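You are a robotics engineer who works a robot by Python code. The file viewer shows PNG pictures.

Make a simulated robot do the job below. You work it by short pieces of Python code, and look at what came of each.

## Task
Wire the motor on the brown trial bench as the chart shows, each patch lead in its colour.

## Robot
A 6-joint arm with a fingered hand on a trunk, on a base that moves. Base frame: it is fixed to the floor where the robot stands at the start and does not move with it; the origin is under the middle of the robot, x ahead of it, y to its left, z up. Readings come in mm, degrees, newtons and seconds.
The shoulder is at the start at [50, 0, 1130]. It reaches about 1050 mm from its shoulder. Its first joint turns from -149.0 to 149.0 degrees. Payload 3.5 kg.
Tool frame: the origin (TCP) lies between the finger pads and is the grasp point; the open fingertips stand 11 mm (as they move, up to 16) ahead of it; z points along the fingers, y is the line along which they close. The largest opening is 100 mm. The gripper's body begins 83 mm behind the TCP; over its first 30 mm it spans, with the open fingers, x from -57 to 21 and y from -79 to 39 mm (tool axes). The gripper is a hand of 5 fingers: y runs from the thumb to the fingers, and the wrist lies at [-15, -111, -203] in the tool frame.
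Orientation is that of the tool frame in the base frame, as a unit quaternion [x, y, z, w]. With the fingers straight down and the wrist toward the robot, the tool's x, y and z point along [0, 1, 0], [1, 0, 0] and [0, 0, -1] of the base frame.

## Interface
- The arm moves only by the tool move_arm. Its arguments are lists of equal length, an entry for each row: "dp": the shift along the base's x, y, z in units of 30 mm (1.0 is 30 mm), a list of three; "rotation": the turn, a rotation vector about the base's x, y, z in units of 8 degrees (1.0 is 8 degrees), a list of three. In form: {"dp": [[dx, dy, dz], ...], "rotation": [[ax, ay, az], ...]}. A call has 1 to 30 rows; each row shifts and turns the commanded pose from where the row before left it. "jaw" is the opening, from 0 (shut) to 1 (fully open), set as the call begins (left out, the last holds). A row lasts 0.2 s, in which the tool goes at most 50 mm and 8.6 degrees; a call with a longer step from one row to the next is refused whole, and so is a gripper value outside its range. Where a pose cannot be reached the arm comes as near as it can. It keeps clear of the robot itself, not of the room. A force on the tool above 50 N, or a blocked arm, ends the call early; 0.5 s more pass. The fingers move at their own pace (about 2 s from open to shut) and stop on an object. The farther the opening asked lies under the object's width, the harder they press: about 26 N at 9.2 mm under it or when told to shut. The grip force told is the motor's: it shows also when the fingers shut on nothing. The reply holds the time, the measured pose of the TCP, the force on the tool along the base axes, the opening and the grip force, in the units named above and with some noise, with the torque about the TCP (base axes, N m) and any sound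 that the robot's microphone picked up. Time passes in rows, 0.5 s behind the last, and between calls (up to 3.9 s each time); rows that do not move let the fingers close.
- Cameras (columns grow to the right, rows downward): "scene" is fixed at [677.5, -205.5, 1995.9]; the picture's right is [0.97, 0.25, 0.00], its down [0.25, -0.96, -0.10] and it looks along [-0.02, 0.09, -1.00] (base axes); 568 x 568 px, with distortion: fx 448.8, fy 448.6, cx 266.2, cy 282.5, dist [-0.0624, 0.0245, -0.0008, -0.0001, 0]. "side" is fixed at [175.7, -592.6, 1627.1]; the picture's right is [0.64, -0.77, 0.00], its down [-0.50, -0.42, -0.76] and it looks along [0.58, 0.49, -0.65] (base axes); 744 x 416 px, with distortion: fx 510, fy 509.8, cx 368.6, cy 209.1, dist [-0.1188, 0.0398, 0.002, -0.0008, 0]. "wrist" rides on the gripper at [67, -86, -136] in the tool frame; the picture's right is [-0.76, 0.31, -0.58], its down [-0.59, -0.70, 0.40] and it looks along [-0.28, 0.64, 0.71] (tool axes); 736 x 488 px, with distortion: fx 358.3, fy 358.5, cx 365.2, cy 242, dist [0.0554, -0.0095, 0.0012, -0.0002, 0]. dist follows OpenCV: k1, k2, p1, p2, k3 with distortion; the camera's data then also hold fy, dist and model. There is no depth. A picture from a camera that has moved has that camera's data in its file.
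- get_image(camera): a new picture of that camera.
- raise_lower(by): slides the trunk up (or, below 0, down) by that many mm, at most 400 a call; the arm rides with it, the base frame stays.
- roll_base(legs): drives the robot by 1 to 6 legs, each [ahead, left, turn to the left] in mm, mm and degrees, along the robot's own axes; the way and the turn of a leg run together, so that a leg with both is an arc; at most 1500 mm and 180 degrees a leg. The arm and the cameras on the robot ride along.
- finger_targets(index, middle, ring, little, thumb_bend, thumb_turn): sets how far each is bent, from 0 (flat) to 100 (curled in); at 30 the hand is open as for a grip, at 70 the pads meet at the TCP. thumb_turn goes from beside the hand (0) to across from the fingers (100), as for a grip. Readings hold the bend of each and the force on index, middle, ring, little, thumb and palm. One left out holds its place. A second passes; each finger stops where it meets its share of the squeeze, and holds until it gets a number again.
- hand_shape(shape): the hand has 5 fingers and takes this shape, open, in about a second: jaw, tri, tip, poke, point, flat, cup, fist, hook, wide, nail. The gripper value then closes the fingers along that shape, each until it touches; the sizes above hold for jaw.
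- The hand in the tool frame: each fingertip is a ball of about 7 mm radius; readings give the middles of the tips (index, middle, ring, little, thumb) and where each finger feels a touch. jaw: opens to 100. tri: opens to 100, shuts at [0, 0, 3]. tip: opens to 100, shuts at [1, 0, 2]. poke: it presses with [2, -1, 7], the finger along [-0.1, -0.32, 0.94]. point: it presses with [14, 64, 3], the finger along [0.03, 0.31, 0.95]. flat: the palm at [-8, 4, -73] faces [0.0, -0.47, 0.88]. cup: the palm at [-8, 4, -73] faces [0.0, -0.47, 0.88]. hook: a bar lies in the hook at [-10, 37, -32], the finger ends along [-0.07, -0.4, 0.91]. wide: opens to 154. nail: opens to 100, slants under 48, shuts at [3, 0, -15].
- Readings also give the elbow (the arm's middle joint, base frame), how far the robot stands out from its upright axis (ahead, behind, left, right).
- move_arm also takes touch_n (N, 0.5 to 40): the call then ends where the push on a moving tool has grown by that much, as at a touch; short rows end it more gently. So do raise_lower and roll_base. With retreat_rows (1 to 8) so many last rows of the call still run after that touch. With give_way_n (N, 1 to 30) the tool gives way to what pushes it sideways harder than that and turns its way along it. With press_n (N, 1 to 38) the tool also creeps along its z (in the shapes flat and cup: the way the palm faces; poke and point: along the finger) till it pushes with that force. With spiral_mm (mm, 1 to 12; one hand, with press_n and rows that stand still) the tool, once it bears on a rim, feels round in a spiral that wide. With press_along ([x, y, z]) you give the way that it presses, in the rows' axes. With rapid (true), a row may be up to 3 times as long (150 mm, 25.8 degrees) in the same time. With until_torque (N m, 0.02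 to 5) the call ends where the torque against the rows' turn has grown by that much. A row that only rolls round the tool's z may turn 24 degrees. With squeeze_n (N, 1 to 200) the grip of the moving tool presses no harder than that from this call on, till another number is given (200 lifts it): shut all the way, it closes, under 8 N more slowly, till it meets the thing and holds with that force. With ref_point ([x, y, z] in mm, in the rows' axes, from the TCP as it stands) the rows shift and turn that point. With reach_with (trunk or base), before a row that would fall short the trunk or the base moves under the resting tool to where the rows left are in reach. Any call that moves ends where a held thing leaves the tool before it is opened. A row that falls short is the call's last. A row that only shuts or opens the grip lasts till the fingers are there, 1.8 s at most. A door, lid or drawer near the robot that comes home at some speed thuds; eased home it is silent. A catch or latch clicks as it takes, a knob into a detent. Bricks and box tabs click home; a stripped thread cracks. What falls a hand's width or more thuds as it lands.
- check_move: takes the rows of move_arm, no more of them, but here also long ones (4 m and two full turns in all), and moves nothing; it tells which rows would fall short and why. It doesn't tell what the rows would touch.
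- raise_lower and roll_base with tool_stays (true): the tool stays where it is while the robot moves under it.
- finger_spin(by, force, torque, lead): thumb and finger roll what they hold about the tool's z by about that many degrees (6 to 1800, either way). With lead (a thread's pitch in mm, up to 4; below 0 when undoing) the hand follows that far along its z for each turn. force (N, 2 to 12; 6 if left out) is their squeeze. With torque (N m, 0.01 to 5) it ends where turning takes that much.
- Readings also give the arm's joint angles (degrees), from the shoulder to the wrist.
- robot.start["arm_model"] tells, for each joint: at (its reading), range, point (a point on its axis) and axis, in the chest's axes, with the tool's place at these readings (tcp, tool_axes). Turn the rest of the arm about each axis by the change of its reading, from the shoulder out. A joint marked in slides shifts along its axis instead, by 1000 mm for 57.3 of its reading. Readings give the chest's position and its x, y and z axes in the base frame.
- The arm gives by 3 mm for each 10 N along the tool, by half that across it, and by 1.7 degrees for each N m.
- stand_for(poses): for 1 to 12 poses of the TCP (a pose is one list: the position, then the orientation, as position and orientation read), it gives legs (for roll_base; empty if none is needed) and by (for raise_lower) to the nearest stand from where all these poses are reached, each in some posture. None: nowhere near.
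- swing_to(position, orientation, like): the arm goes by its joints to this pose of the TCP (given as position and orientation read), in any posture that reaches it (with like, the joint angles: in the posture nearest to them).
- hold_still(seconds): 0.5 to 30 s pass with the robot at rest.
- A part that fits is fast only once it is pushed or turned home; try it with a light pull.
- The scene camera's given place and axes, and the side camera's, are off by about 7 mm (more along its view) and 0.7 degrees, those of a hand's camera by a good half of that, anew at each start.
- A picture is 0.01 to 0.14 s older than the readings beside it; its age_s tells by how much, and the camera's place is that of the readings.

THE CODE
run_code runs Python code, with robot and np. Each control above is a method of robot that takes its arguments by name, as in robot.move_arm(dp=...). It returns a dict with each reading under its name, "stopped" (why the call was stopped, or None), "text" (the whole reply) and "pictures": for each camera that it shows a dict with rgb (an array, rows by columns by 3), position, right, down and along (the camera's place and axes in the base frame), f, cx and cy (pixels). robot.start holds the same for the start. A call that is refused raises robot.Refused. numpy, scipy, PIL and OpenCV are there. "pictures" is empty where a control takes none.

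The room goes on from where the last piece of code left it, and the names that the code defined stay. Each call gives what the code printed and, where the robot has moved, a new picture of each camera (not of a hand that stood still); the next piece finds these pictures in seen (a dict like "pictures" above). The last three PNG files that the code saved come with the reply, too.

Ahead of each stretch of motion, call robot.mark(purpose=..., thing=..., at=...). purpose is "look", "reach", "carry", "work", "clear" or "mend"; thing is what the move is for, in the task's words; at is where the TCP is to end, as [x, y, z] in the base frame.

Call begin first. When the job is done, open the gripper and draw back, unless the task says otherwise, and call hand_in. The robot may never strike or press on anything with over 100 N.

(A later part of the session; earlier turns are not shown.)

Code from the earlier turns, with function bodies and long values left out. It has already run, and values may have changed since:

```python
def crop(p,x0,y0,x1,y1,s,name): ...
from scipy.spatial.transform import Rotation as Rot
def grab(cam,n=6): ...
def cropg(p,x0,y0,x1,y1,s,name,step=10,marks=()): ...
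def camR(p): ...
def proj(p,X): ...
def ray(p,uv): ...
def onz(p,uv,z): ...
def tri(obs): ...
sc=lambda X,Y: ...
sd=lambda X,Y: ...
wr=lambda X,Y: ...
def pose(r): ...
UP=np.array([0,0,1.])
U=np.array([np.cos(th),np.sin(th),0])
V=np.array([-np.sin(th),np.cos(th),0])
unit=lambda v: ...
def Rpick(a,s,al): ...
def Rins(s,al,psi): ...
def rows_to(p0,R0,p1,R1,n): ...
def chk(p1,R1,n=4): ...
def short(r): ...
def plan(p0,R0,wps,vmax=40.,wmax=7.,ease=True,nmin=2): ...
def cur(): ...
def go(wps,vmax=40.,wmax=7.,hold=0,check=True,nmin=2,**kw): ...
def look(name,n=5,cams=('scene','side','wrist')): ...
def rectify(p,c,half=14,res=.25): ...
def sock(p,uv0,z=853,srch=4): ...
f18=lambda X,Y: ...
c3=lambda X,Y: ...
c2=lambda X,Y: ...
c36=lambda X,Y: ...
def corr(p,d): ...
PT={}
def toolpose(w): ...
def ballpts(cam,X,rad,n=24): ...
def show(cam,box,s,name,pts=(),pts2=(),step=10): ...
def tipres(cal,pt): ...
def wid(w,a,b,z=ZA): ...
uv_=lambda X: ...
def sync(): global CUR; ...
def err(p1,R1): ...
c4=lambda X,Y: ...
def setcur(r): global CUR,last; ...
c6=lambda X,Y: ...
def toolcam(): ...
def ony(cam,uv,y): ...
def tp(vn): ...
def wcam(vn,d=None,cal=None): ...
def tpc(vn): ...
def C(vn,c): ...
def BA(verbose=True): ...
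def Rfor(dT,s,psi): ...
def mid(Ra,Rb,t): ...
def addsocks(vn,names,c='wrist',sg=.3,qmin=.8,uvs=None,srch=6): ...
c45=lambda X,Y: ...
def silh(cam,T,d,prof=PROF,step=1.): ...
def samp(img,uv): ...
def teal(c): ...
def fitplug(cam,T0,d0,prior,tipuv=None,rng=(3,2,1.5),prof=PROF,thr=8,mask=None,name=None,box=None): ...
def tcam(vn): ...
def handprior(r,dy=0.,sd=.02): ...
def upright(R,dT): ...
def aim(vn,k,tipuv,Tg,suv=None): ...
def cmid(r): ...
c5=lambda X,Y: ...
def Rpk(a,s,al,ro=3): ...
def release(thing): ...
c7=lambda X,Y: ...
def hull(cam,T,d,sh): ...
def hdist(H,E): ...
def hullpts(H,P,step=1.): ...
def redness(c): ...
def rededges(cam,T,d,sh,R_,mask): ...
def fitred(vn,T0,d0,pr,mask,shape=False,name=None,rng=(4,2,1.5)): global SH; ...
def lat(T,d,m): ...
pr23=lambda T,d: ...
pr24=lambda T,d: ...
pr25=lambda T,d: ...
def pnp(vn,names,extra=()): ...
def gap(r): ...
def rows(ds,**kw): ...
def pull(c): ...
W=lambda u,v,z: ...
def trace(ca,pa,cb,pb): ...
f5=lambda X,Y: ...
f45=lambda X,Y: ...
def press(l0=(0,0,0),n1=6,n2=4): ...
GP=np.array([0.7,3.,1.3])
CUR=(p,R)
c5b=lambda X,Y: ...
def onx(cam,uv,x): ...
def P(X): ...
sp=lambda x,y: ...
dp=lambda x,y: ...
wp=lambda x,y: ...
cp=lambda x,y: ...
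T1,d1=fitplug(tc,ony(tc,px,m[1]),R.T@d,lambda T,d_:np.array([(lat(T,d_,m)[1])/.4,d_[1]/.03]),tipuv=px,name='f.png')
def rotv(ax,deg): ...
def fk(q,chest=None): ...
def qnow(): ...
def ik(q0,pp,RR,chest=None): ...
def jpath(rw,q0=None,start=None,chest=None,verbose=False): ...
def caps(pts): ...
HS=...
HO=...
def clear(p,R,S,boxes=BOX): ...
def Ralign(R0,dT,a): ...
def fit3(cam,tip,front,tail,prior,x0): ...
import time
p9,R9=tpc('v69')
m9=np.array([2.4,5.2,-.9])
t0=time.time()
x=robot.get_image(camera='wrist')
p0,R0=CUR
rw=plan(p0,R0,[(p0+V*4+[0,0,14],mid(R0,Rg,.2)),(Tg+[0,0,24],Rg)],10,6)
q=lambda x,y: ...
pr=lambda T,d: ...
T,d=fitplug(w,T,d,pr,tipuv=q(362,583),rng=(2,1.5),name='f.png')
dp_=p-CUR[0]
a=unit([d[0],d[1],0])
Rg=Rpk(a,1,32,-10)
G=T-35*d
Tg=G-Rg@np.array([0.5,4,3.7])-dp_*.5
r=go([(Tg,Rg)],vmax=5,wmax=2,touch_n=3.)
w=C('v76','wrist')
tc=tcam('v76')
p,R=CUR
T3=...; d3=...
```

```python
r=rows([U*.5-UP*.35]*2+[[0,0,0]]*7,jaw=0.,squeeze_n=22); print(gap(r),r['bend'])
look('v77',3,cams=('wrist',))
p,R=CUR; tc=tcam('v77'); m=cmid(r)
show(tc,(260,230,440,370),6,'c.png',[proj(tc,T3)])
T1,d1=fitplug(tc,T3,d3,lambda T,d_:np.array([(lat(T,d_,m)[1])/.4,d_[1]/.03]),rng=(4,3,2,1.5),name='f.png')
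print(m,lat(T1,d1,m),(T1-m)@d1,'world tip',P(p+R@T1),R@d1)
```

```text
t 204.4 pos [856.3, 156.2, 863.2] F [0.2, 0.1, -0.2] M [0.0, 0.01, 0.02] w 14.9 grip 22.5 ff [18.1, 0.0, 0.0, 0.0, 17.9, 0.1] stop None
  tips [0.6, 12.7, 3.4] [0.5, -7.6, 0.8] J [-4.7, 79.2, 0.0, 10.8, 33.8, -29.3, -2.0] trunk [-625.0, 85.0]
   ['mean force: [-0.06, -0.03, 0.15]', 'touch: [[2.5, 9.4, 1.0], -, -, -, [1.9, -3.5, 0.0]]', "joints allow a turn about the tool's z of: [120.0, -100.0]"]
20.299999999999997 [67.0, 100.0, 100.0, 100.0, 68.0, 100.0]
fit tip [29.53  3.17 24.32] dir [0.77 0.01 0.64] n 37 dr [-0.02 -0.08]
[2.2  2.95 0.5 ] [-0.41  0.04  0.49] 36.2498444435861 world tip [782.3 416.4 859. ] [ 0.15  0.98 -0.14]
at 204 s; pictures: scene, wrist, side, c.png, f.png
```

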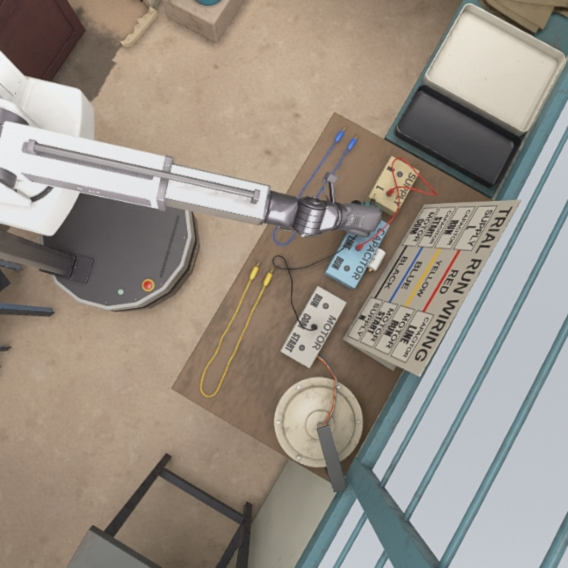

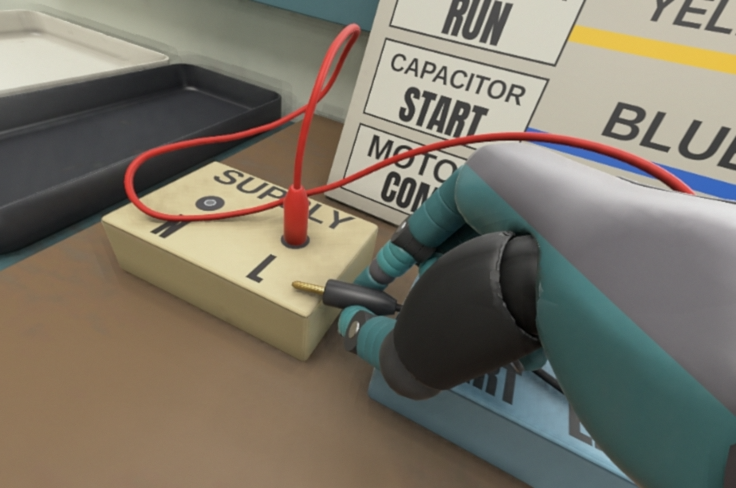

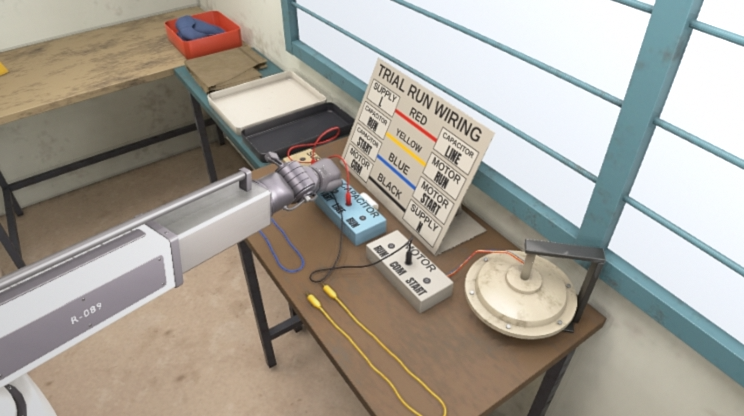

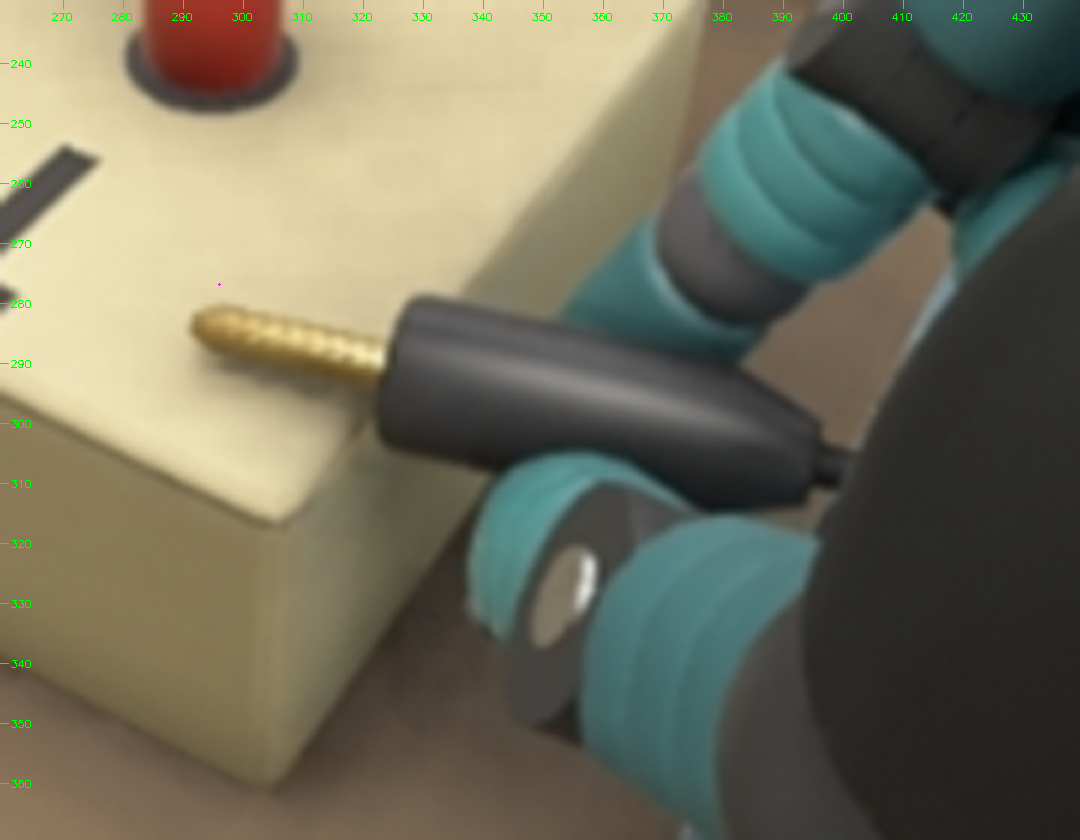

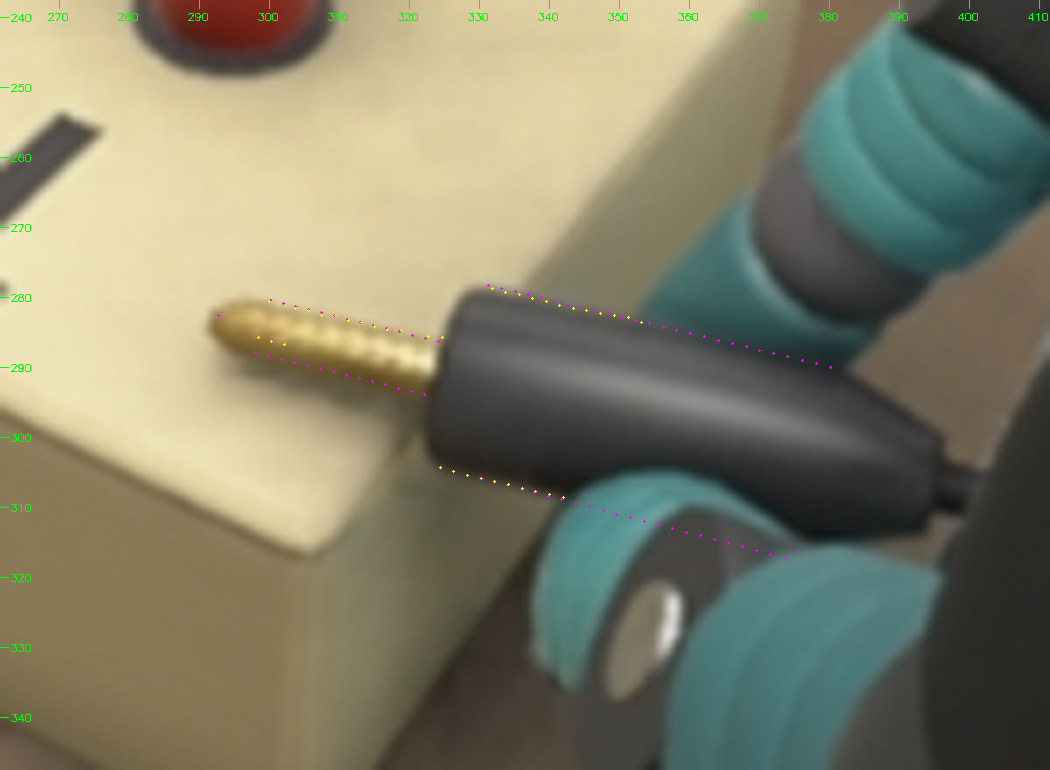

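```python
look('v77',6); tc=tcam('v77')
px=np.array([260+190/6-.5,230+323/6-.5])
T1,d1=fitplug(tc,T1,d1,lambda T,d_:np.array([(lat(T,d_,m)[1])/.4,d_[1]/.06,((p+R@T)[2]-860.9)/.5]),tipuv=px,rng=(2,1.5),name='f.png')
print(m,lat(T1,d1,m),(T1-m)@d1,'world tip',P(p+R@T1),R@d1,np.degrees(np.arctan2(d1[2],d1[0])))
# the lead's pull will tip the pin about 3 degrees toward the index
dp1=unit(d1+np.array([0,.045,0])); Tp1=T1+(dp1-d1)*36
Ri=Rfor(dp1,1,72); Ph=PT['SN']+[0,0,14]-Ri@Tp1
R1=rotv(U,-22)@rotv(V,-22)@rotv(UP,-6)@R; R2=mid(R1,Ri,.75)
wps=[(p+[0,0,16]-U*1,mid(R,R1,.2)),(W(768,425,907)-R1@m,R1),(W(790,480,923)-R2@m,R2),(Ph,Ri)]
rw=plan(*CUR,wps,13,6.5); jpath(rw); print(robot.check_move(**rw)['text'][:60])
pp,RR=CUR
for d_,r_ in zip(rw['dp'],rw['rotation']):
    pp=pp+np.array(d_)*30; RR=Rot.from_rotvec(np.array(r_)*8,degrees=True).as_matrix()@RR; print(round(clear(pp,RR,HS).min(),1),P(pp+RR@T1),end='; ')
```

```text
fit tip [30.49  1.4  22.38] dir [ 0.8  -0.04  0.6 ] n 33 dr [ 0.02 -0.13]
[2.2  2.95 0.5 ] [-0.18 -0.01  0.24] 35.79649811618637 world tip [780.3 415.9 860.8] [ 0.1   0.99 -0.1 ] 37.24250140805522
rows 18 min|J6| 18.1 max step [ 2.5  0.8  0.6 16.4  3.  11.9] slide 9.0 13.8 end [-20.  83.  14. -23. -24. -40.]
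every row is in reach
fingertips at the last pose, as now be
11.7 [780.1 415.8 866.7]; 18.4 [779.6 415.9 875.3]; 21.8 [777.1 422.4 880.7]; 25.3 [773.1 434.3 884.9]; 21.6 [769.2 447.2 887.9]; 23.9 [767.2 456.4 889.7]; 26.7 [764.8 462.  890. ]; 28.2 [764.1 467.  890.2]; 29.7 [764.9 471.5 890.4]; 31.7 [767.  475.4 890.4]; 32.5 [770.1 478.9 890.4]; 33.3 [774.1 482.  890.1]; 34.6 [778.7 484.6 889.6]; 36.5 [783.8 486.8 888.9]; 38.7 [789.2 488.7 887.5]; 40.0 [796.3 490.5 883.1]; 41.5 [804.9 492.2 876.8]; 39.2 [809.4 493.  873.5];
at 204 s; pictures: scene, wrist, side, f.png
```

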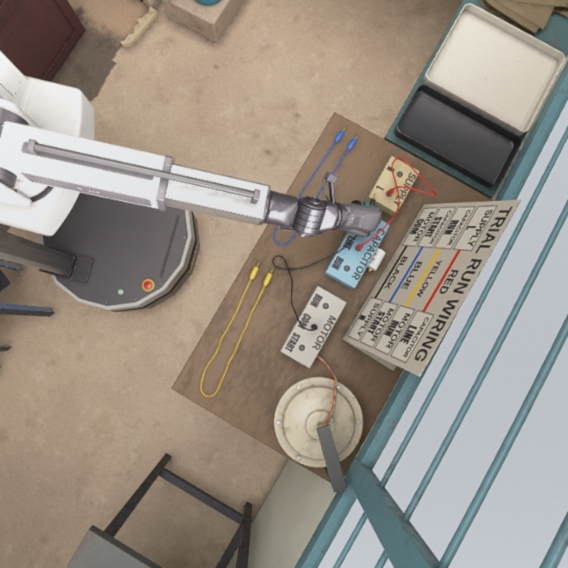

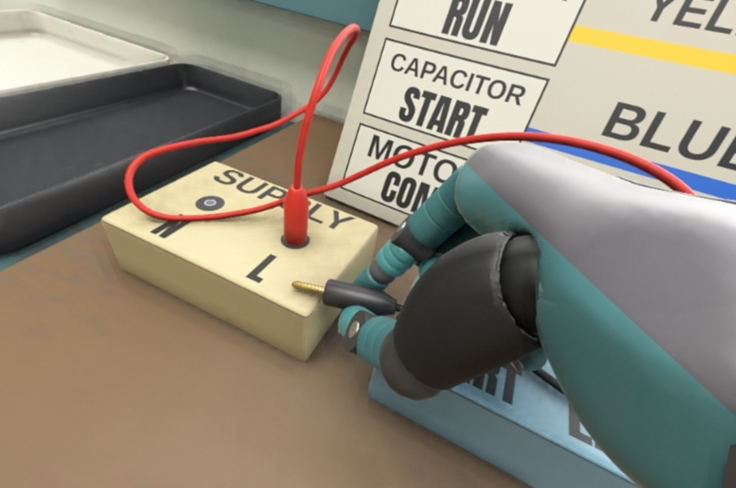

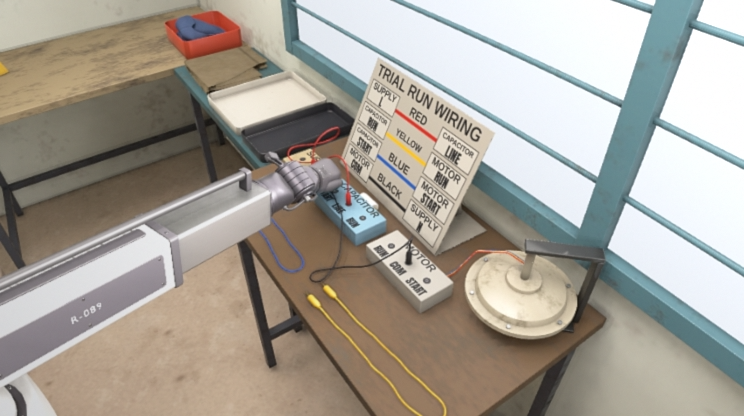

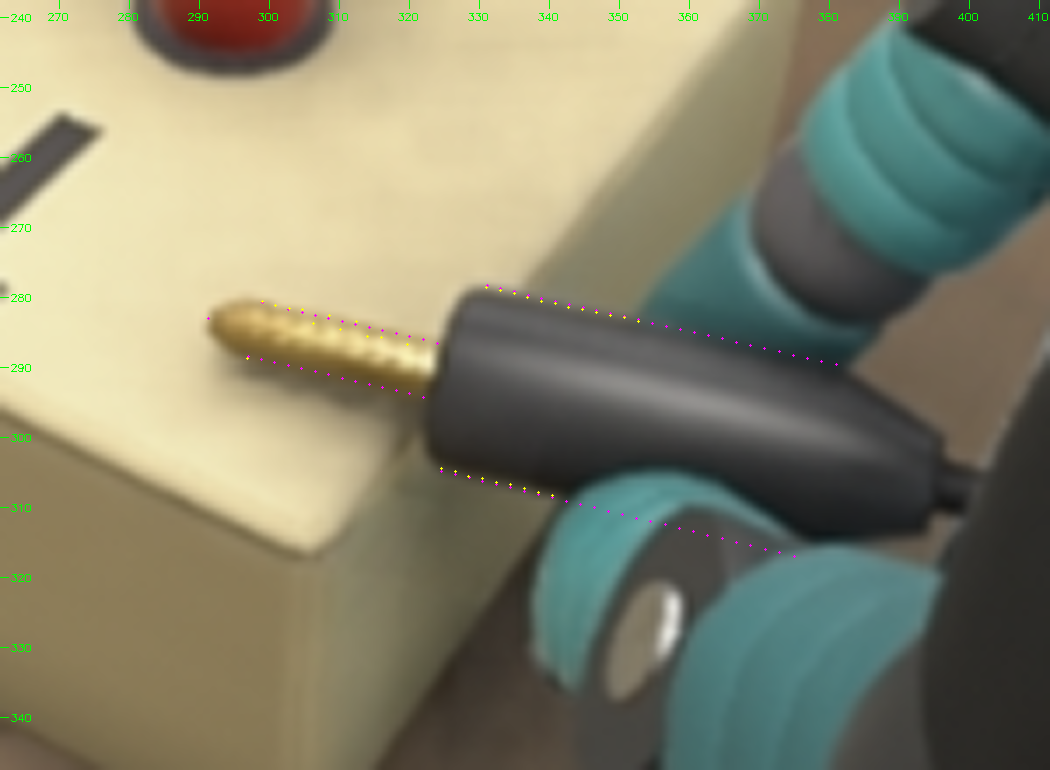

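```python
robot.mark(purpose='carry',thing='black lead, second plug to SUPPLY N',at=list(Ph))
r=go(wps,vmax=13,wmax=6.5,hold=1)
print(gap(r))
look('v78',2,cams=('wrist','side'))
tc=tcam('v78'); w=C('v78','wrist'); show(tc,(230,220,410,350),7,'c.png',[proj(tc,T1),proj(tc,Tp1)],[proj(w,PT['SN'])])
d=C('v78','side'); p,R=CUR; show(d,(285,135,320,170),24,'d.png',[proj(d,p+R@Tp1),proj(d,p+R@(Tp1-17*dp1))],[proj(d,PT['SN'])],step=5)
```

```text
t 208.6 pos [910.8, 259.4, 910.1] F [0.3, -0.2, -0.5] M [0.02, 0.0, -0.01] w 10.5 grip 22.2 ff [17.0, 0.1, 0.1, 0.0, 17.6, 0.0] stop None
  tips [0.8, 11.0, 3.3] [1.5, -8.6, 1.7] J [-20.4, 83.4, 0.0, 13.9, -22.2, -24.8, -40.2] trunk [-625.0, 85.0]
   ['touch: [[2.3, 8.1, 0.7], -, -, -, [3.8, -4.0, 0.8]]', "joints allow a turn about the tool's z of: [0.0, -60.0]"]
19.6
at 209 s; pictures: scene, wrist, side, c.png, d.png
```

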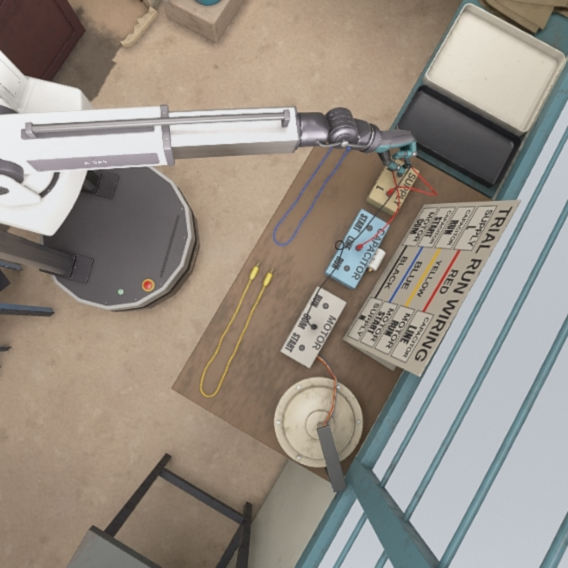

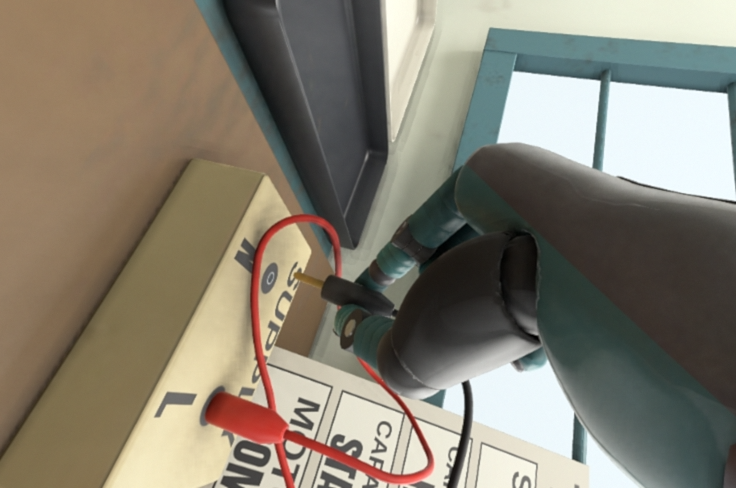

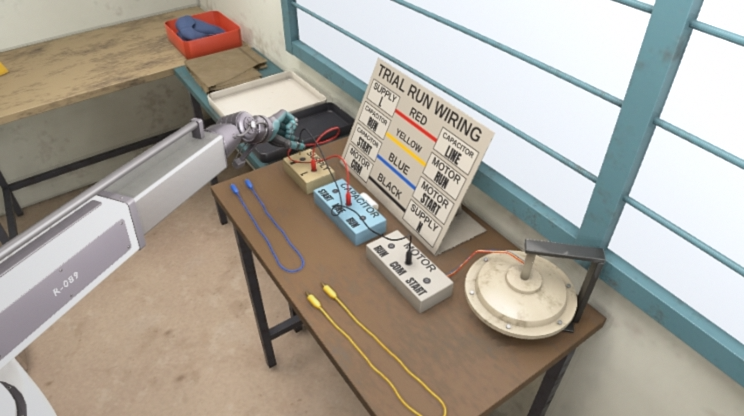

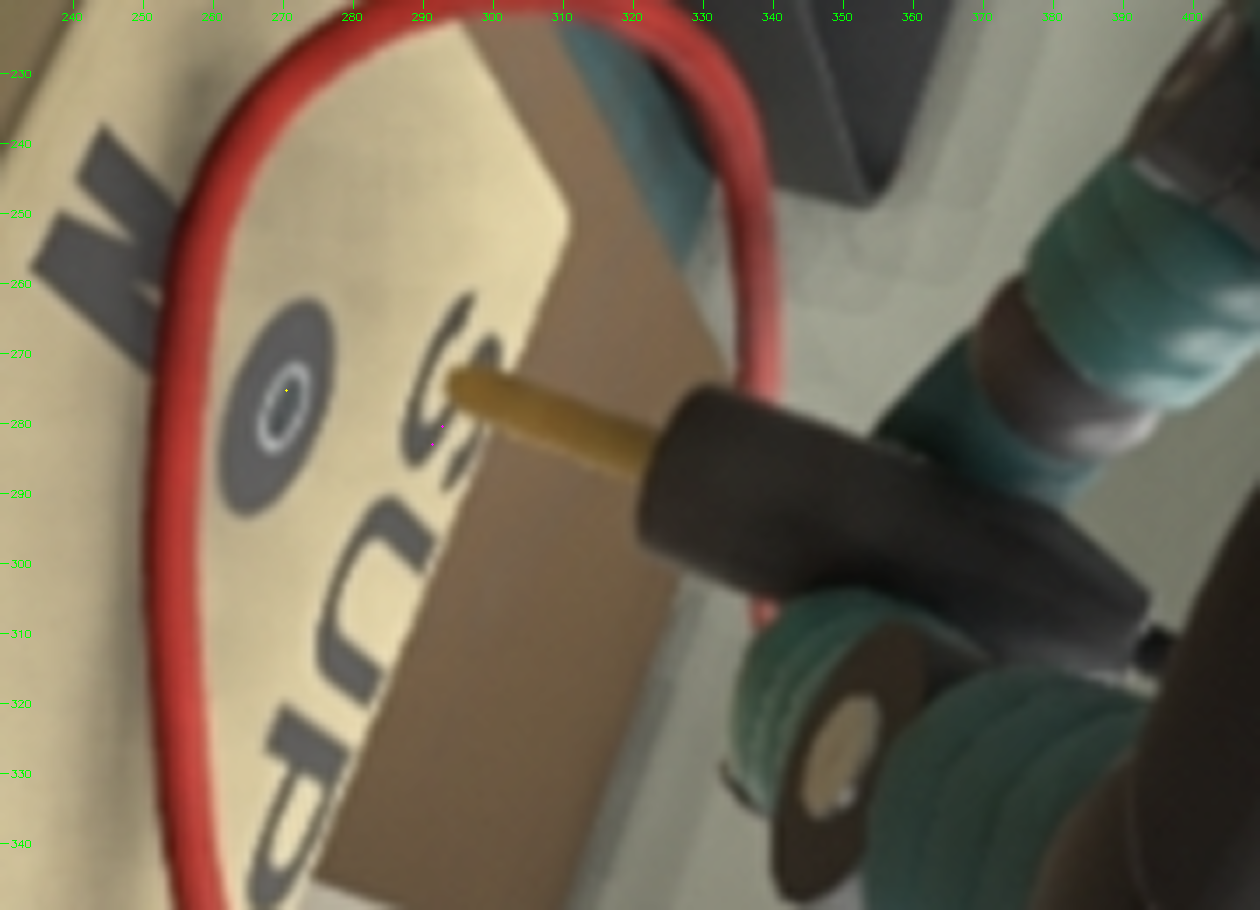

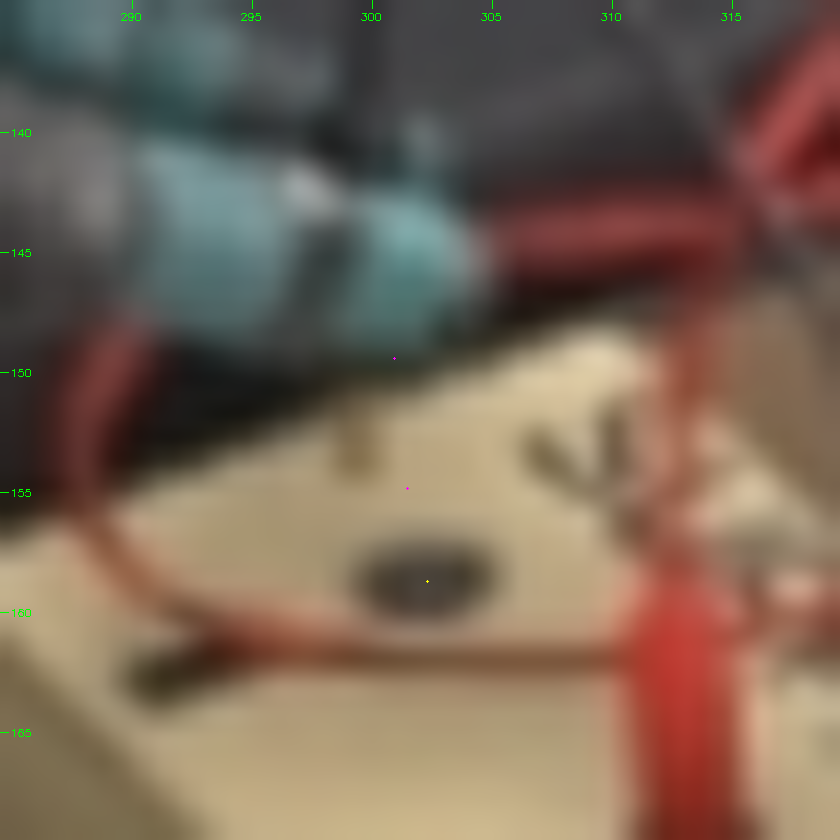

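```python
look('v79',6,cams=('wrist','side'))
w=C('v79','wrist'); d=C('v79','side')
suv,qq=sock(w,proj(w,PT['SN']),859.5,6); print(suv,qq,proj(w,PT['SN']))
pnp('v79',[],extra=[(PT['SN'],np.array([270.2,277.7]),.3)]); w=C('v79','wrist'); p,R=tpc('v79'); tc=tcam('v79'); m=cmid(r)
im=d['rgb'].astype(float); b=im[...,2]
for y in (152,153): 
    v_=np.median(b[y,[296,297,302,303]])-b[y,297:303]; v_=np.clip(v_,0,None); print(y,(v_*np.arange(297,303)).sum()/v_.sum())
sub=np.clip(np.median(b[155:162,297])-b[156:162,298:307]-15,0,None); print('socket',(sub.sum(0)*np.arange(298,307)).sum()/sub.sum(),proj(d,PT['SN']))
px=np.array([293.2,273.7])
pr=lambda T,d_:np.r_[lat(T,d_,m)[1]/.5,((T-m)@d_-35.3)/1.2,(proj(d,p+R@(T-6*d_))[0]-299.35)/.25,np.linalg.norm(lat(T,d_,m))/1.5]
Ta,da=fit3(tc,px,np.array([325.,285.5]),np.array([391.5,311]),pr,np.r_[T1,d1])
Ta,da=fitplug(tc,Ta,da,pr,tipuv=px,rng=(2,1.5),name='f.png')
print('alpha',np.degrees(np.arctan2(da[2],da[0])),'tilt',np.degrees(np.arcsin(da[1])),pr(Ta,da),'tip',P(p+R@Ta),'dir',uv_(R@da),'to socket',uv_(PT['SN']-p-R@Ta))
```

```text
[269.73 277.31] 0.82368284 [270.32 275.2 ]
pose fix [-0.12  1.1  -0.25  0.06  0.01  0.  ]
152 297.8705882352941
153 298.88505747126436
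socket 301.8550983899821 [302.31 158.71]
res [-0.9 -0.7  0.1 -0.   1.5  0.6 -0.  -0.   0.2  0.9  0.6]
fit tip [32.8   4.46 18.68] dir [0.84 0.07 0.53] n 54 dr [-0.26 -0.24]
alpha 32.16182121539327 tilt 3.84161682171327 [ 0.15 -0.41  0.31  0.44] tip [804.6 498.5 872.4] dir [-0.07  0.08] to socket [ 5.37 -3.96]
at 209 s; pictures: f.png
```

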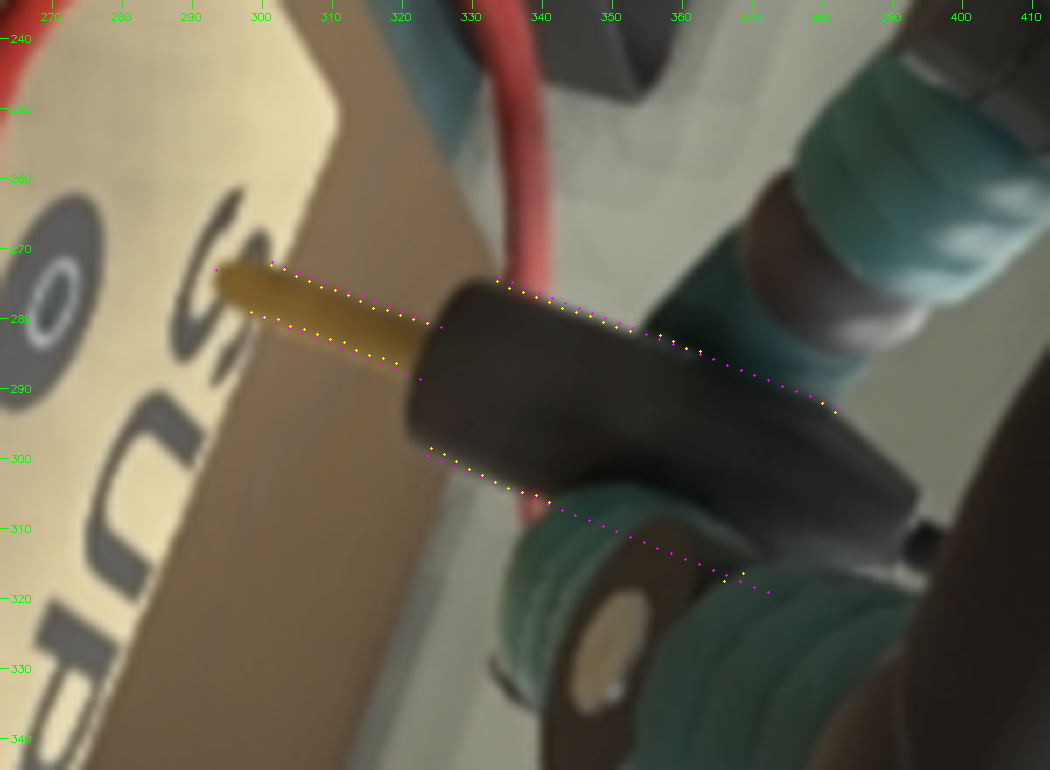

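```python
off=tpc('v79')[0]-CUR[0]; print(off)
Ri=upright(CUR[1],da); Ph=PT['SN']+[0,0,3.2]-Ri@Ta-off*.7
r=go([(Ph,Ri)],vmax=4,wmax=2.5,hold=1,touch_n=3.)
look('v80',5,cams=('wrist','side'))
tc=tcam('v80'); w=C('v80','wrist'); show(tc,(260,245,370,325),11,'c.png',[proj(tc,Ta)],[proj(w,PT['SN'])],step=5)
d=C('v80','side'); p,R=CUR; show(d,(285,135,320,170),24,'d.png',[proj(d,p+R@Ta),proj(d,p+R@(Ta-17*da))],[proj(d,PT['SN'])],step=5)
```

```text
[-0.12  1.09 -0.26]
t 210.0 pos [912.6, 257.9, 900.3] F [-0.5, 1.0, -0.8] M [0.05, 0.01, -0.02] w 10.2 grip 22.3 ff [17.1, 0.1, 0.0, 0.1, 17.5, 0.0] stop None
  tips [0.8, 11.0, 3.3] [1.5, -8.6, 1.7] J [-21.3, 82.0, 0.0, 14.1, -33.4, -24.0, -34.3] trunk [-625.0, 85.0]
   ['touch: [[2.1, 8.2, 1.3], -, -, -, [3.4, -3.5, 1.8]]', "joints allow a turn about the tool's z of: [0.0, -60.0]"]
at 210 s; pictures: scene, wrist, side, c.png, d.png
```

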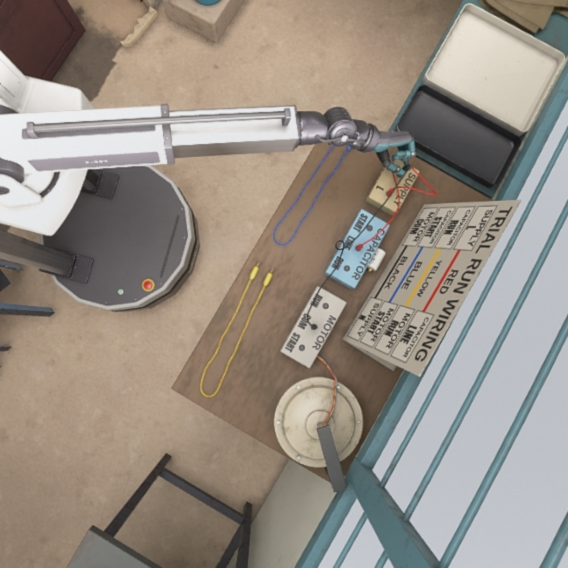

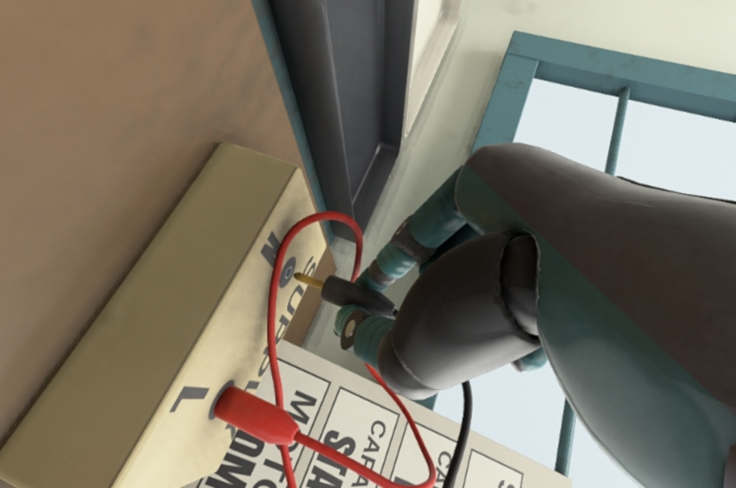

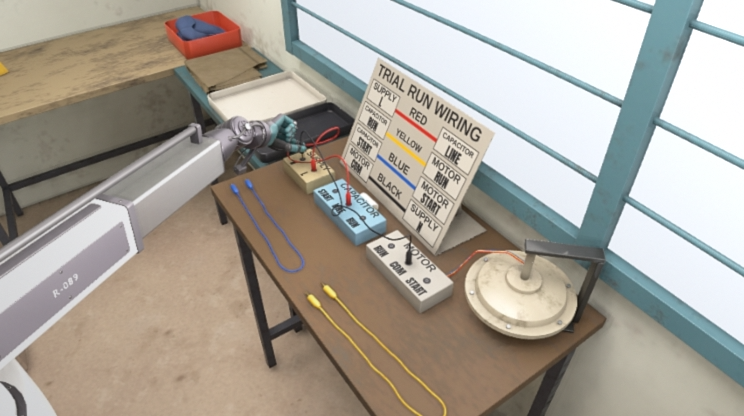

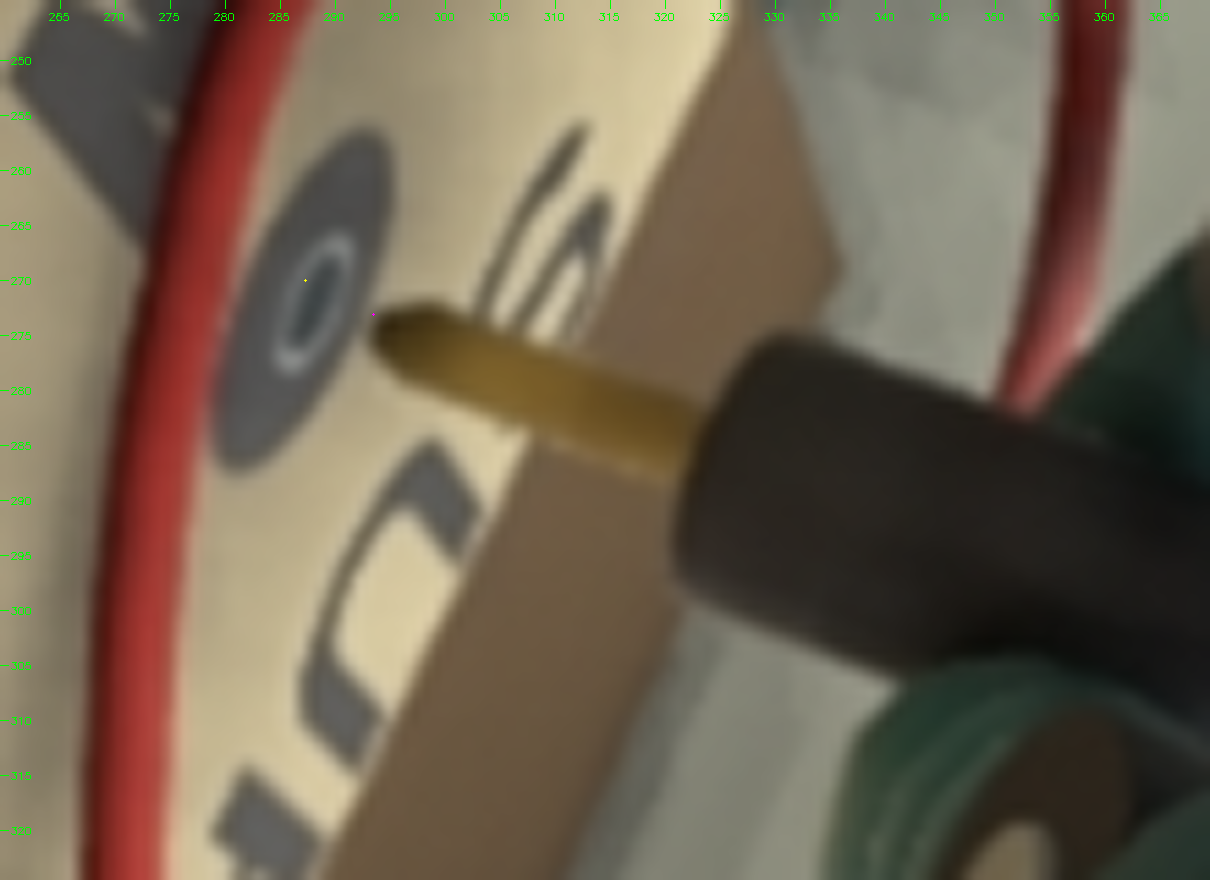

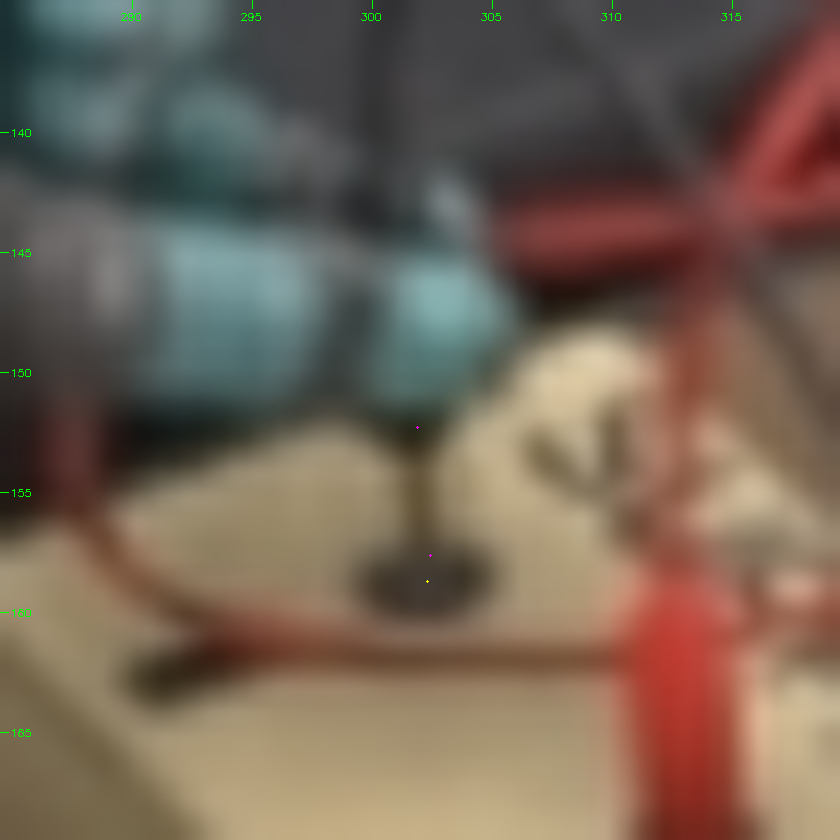

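```python
robot.mark(purpose='work',thing='black plug into SUPPLY N',at=list(CUR[0]-[0,0,21]))
z0=CUR[0][2]
r=rows([[0,0,-2.7]]*5,touch_n=3.); print(CUR[0][2]-z0,gap(r))
look('v81',3,cams=('wrist','side'))
tc=tcam('v81'); w=C('v81','wrist'); show(tc,(260,225,420,345),7,'c.png',[proj(tc,Ta)],[proj(w,PT['SN'])],step=10)
```

```text
t 211.7 pos [913.1, 259.3, 890.6] F [0.0, 0.3, -0.2] M [0.06, -0.03, 0.04] w 10.0 grip 22.3 ff [20.3, 0.0, 0.0, 0.0, 20.3, 0.1] stop stopped in row 5: the force on the tool changed by as much as was asked; the commanded pose now lies on the row's line, as far along as the tool got
  tips [1.3, 12.3, 2.7] [0.4, -7.9, 1.8] J [-21.3, 81.2, 0.0, 14.2, -34.4, -23.3, -33.2] trunk [-625.0, 85.0]
   ['touch: [[1.7, 9.7, 0.3], -, -, -, [1.8, -3.9, 0.4]]', "joints allow a turn about the tool's z of: [0.0, -60.0]", "stopped in row 5: the force on the tool changed by as much as was asked; the commanded pose now lies on the row's line, as far along as the tool got"]
-10.126169782054717 20.200000000000003
at 212 s; pictures: scene, wrist, side, c.png
```

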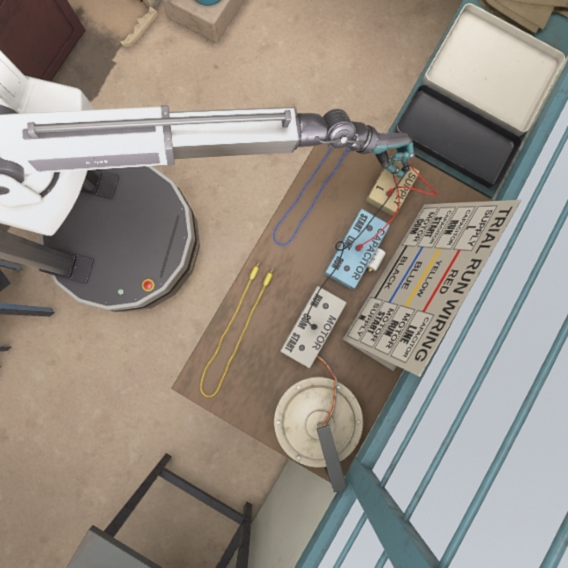

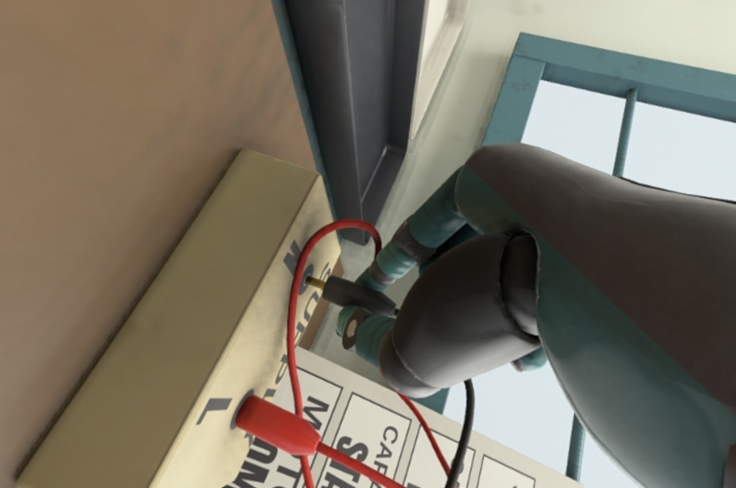

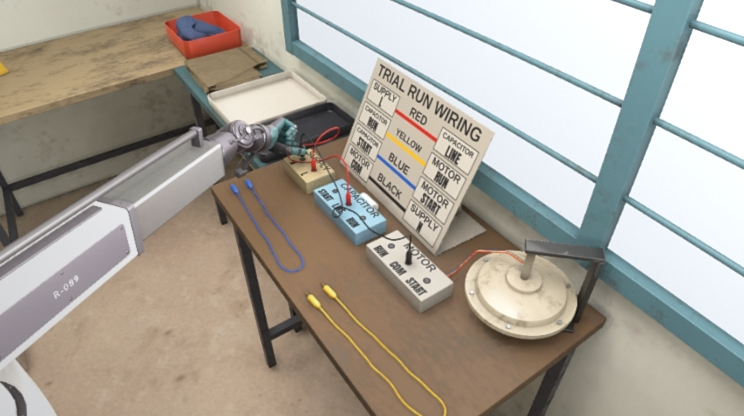

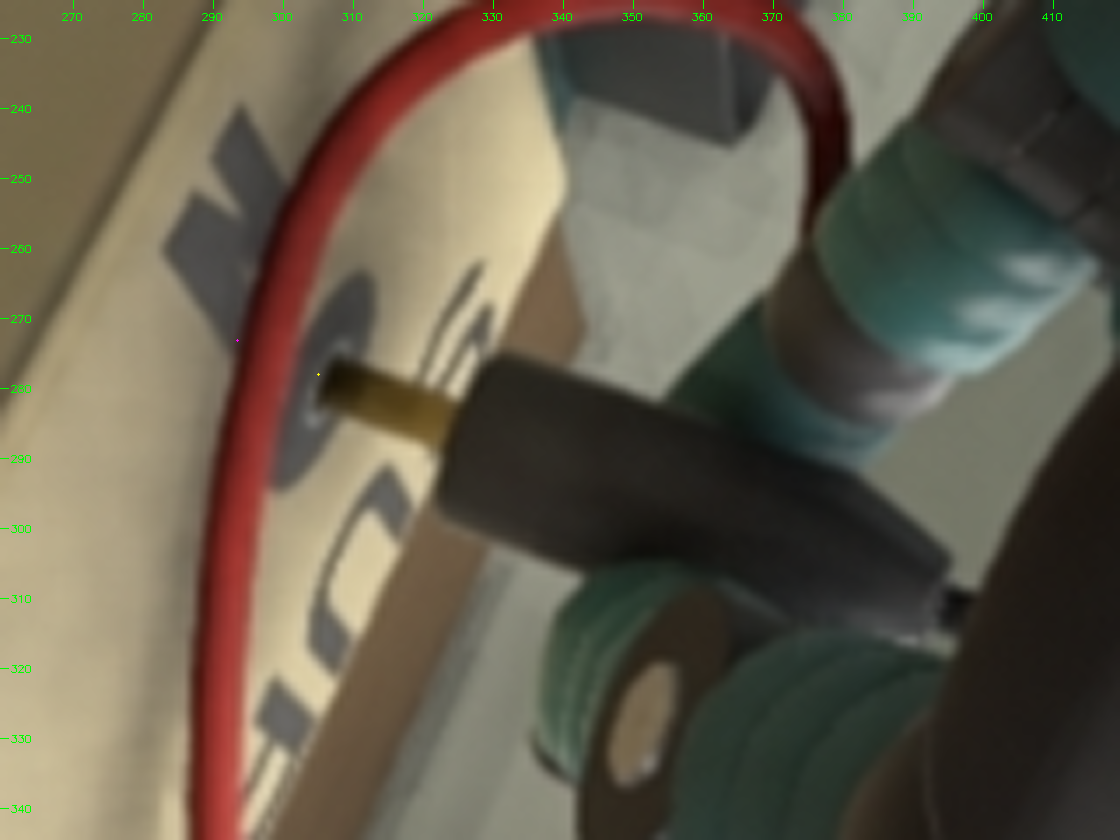

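```python
p0=CUR[0].copy(); zh=unit([CUR[1][0,2],CUR[1][1,2],0])
r=rows([-zh*.3+[0,0,-2]]*2+[[0,0,-2]]*4,touch_n=18.,squeeze_n=26); print(CUR[0]-p0,gap(r))
look('v82',2,cams=('wrist',))
tc=tcam('v82'); w=C('v82','wrist'); show(tc,(260,225,420,345),7,'c.png',[proj(tc,Ta)],[proj(w,PT['SN'])],step=10)
```

```text
t 213.3 pos [911.4, 258.3, 885.5] F [1.8, -0.8, 10.4] M [0.1, -0.05, 0.0] w 4.3 grip 25.9 ff [25.4, 0.0, 0.0, 0.0, 25.3, 0.0] stop None
  tips [1.3, 12.3, 2.7] [-1.4, -6.8, 2.3] J [-21.4, 80.6, 0.0, 14.2, -35.6, -22.5, -31.8] trunk [-625.0, 85.0]
   ['touch: [[2.2, 8.8, 1.0], -, -, -, [-0.6, -2.8, 1.6]]', "joints allow a turn about the tool's z of: [0.0, -60.0]"]
[-1.45 -0.6  -5.81] 19.1
at 213 s; pictures: scene, wrist, side, c.png
```

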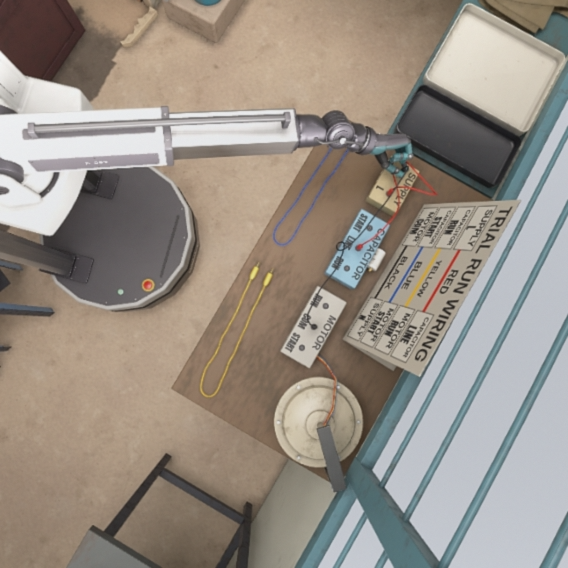

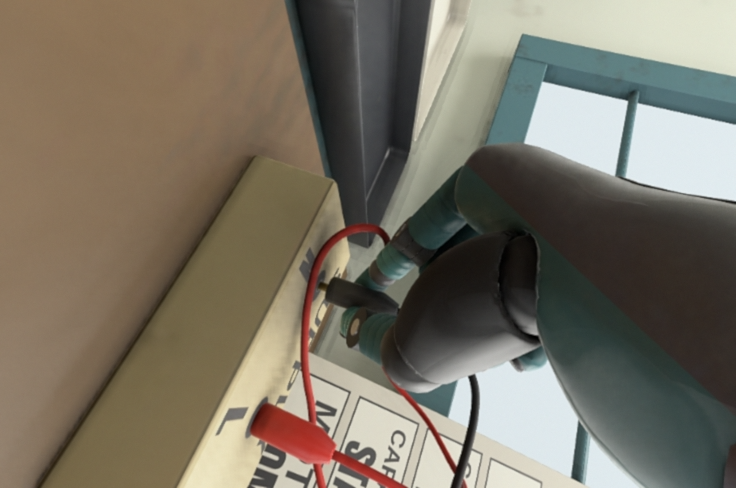

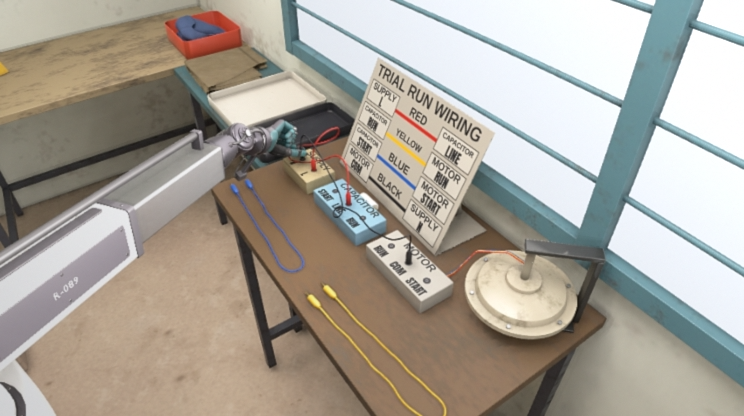

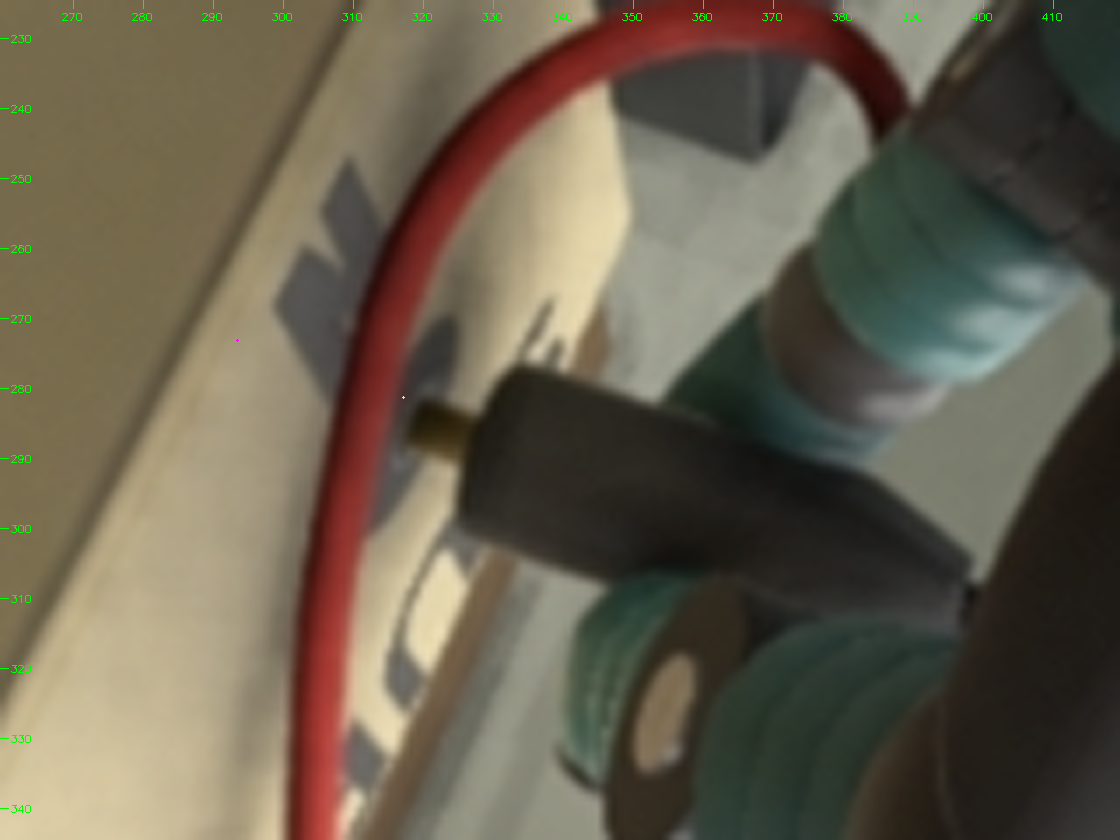

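```python
p0=CUR[0].copy()
r=rows([[0,0,-2]]*5,touch_n=11.); print(CUR[0]-p0,gap(r))
look('v83',2,cams=('wrist',))
tc=tcam('v83'); w=C('v83','wrist'); show(tc,(260,225,420,345),7,'c.png',[proj(tc,Ta)],[proj(w,PT['SN'])],step=10)
```

```text
t 214.6 pos [911.7, 258.9, 876.9] F [3.3, -0.9, 17.3] M [0.14, -0.1, -0.06] w 4.5 grip 25.6 ff [26.9, 0.1, 0.1, 0.0, 24.5, 0.1] stop None
  tips [1.3, 12.3, 2.7] [-3.2, -6.8, 1.3] J [-21.4, 79.9, 0.0, 14.3, -36.9, -21.8, -30.4] trunk [-625.0, 85.0]
   ['touch: [[1.9, 9.3, 1.2], -, -, -, [-1.8, -3.0, 1.7]]', "joints allow a turn about the tool's z of: [0.0, -60.0]", 'heard: snap']
[-0.69  0.59 -8.32] 19.1
at 215 s; pictures: scene, wrist, side, c.png
```

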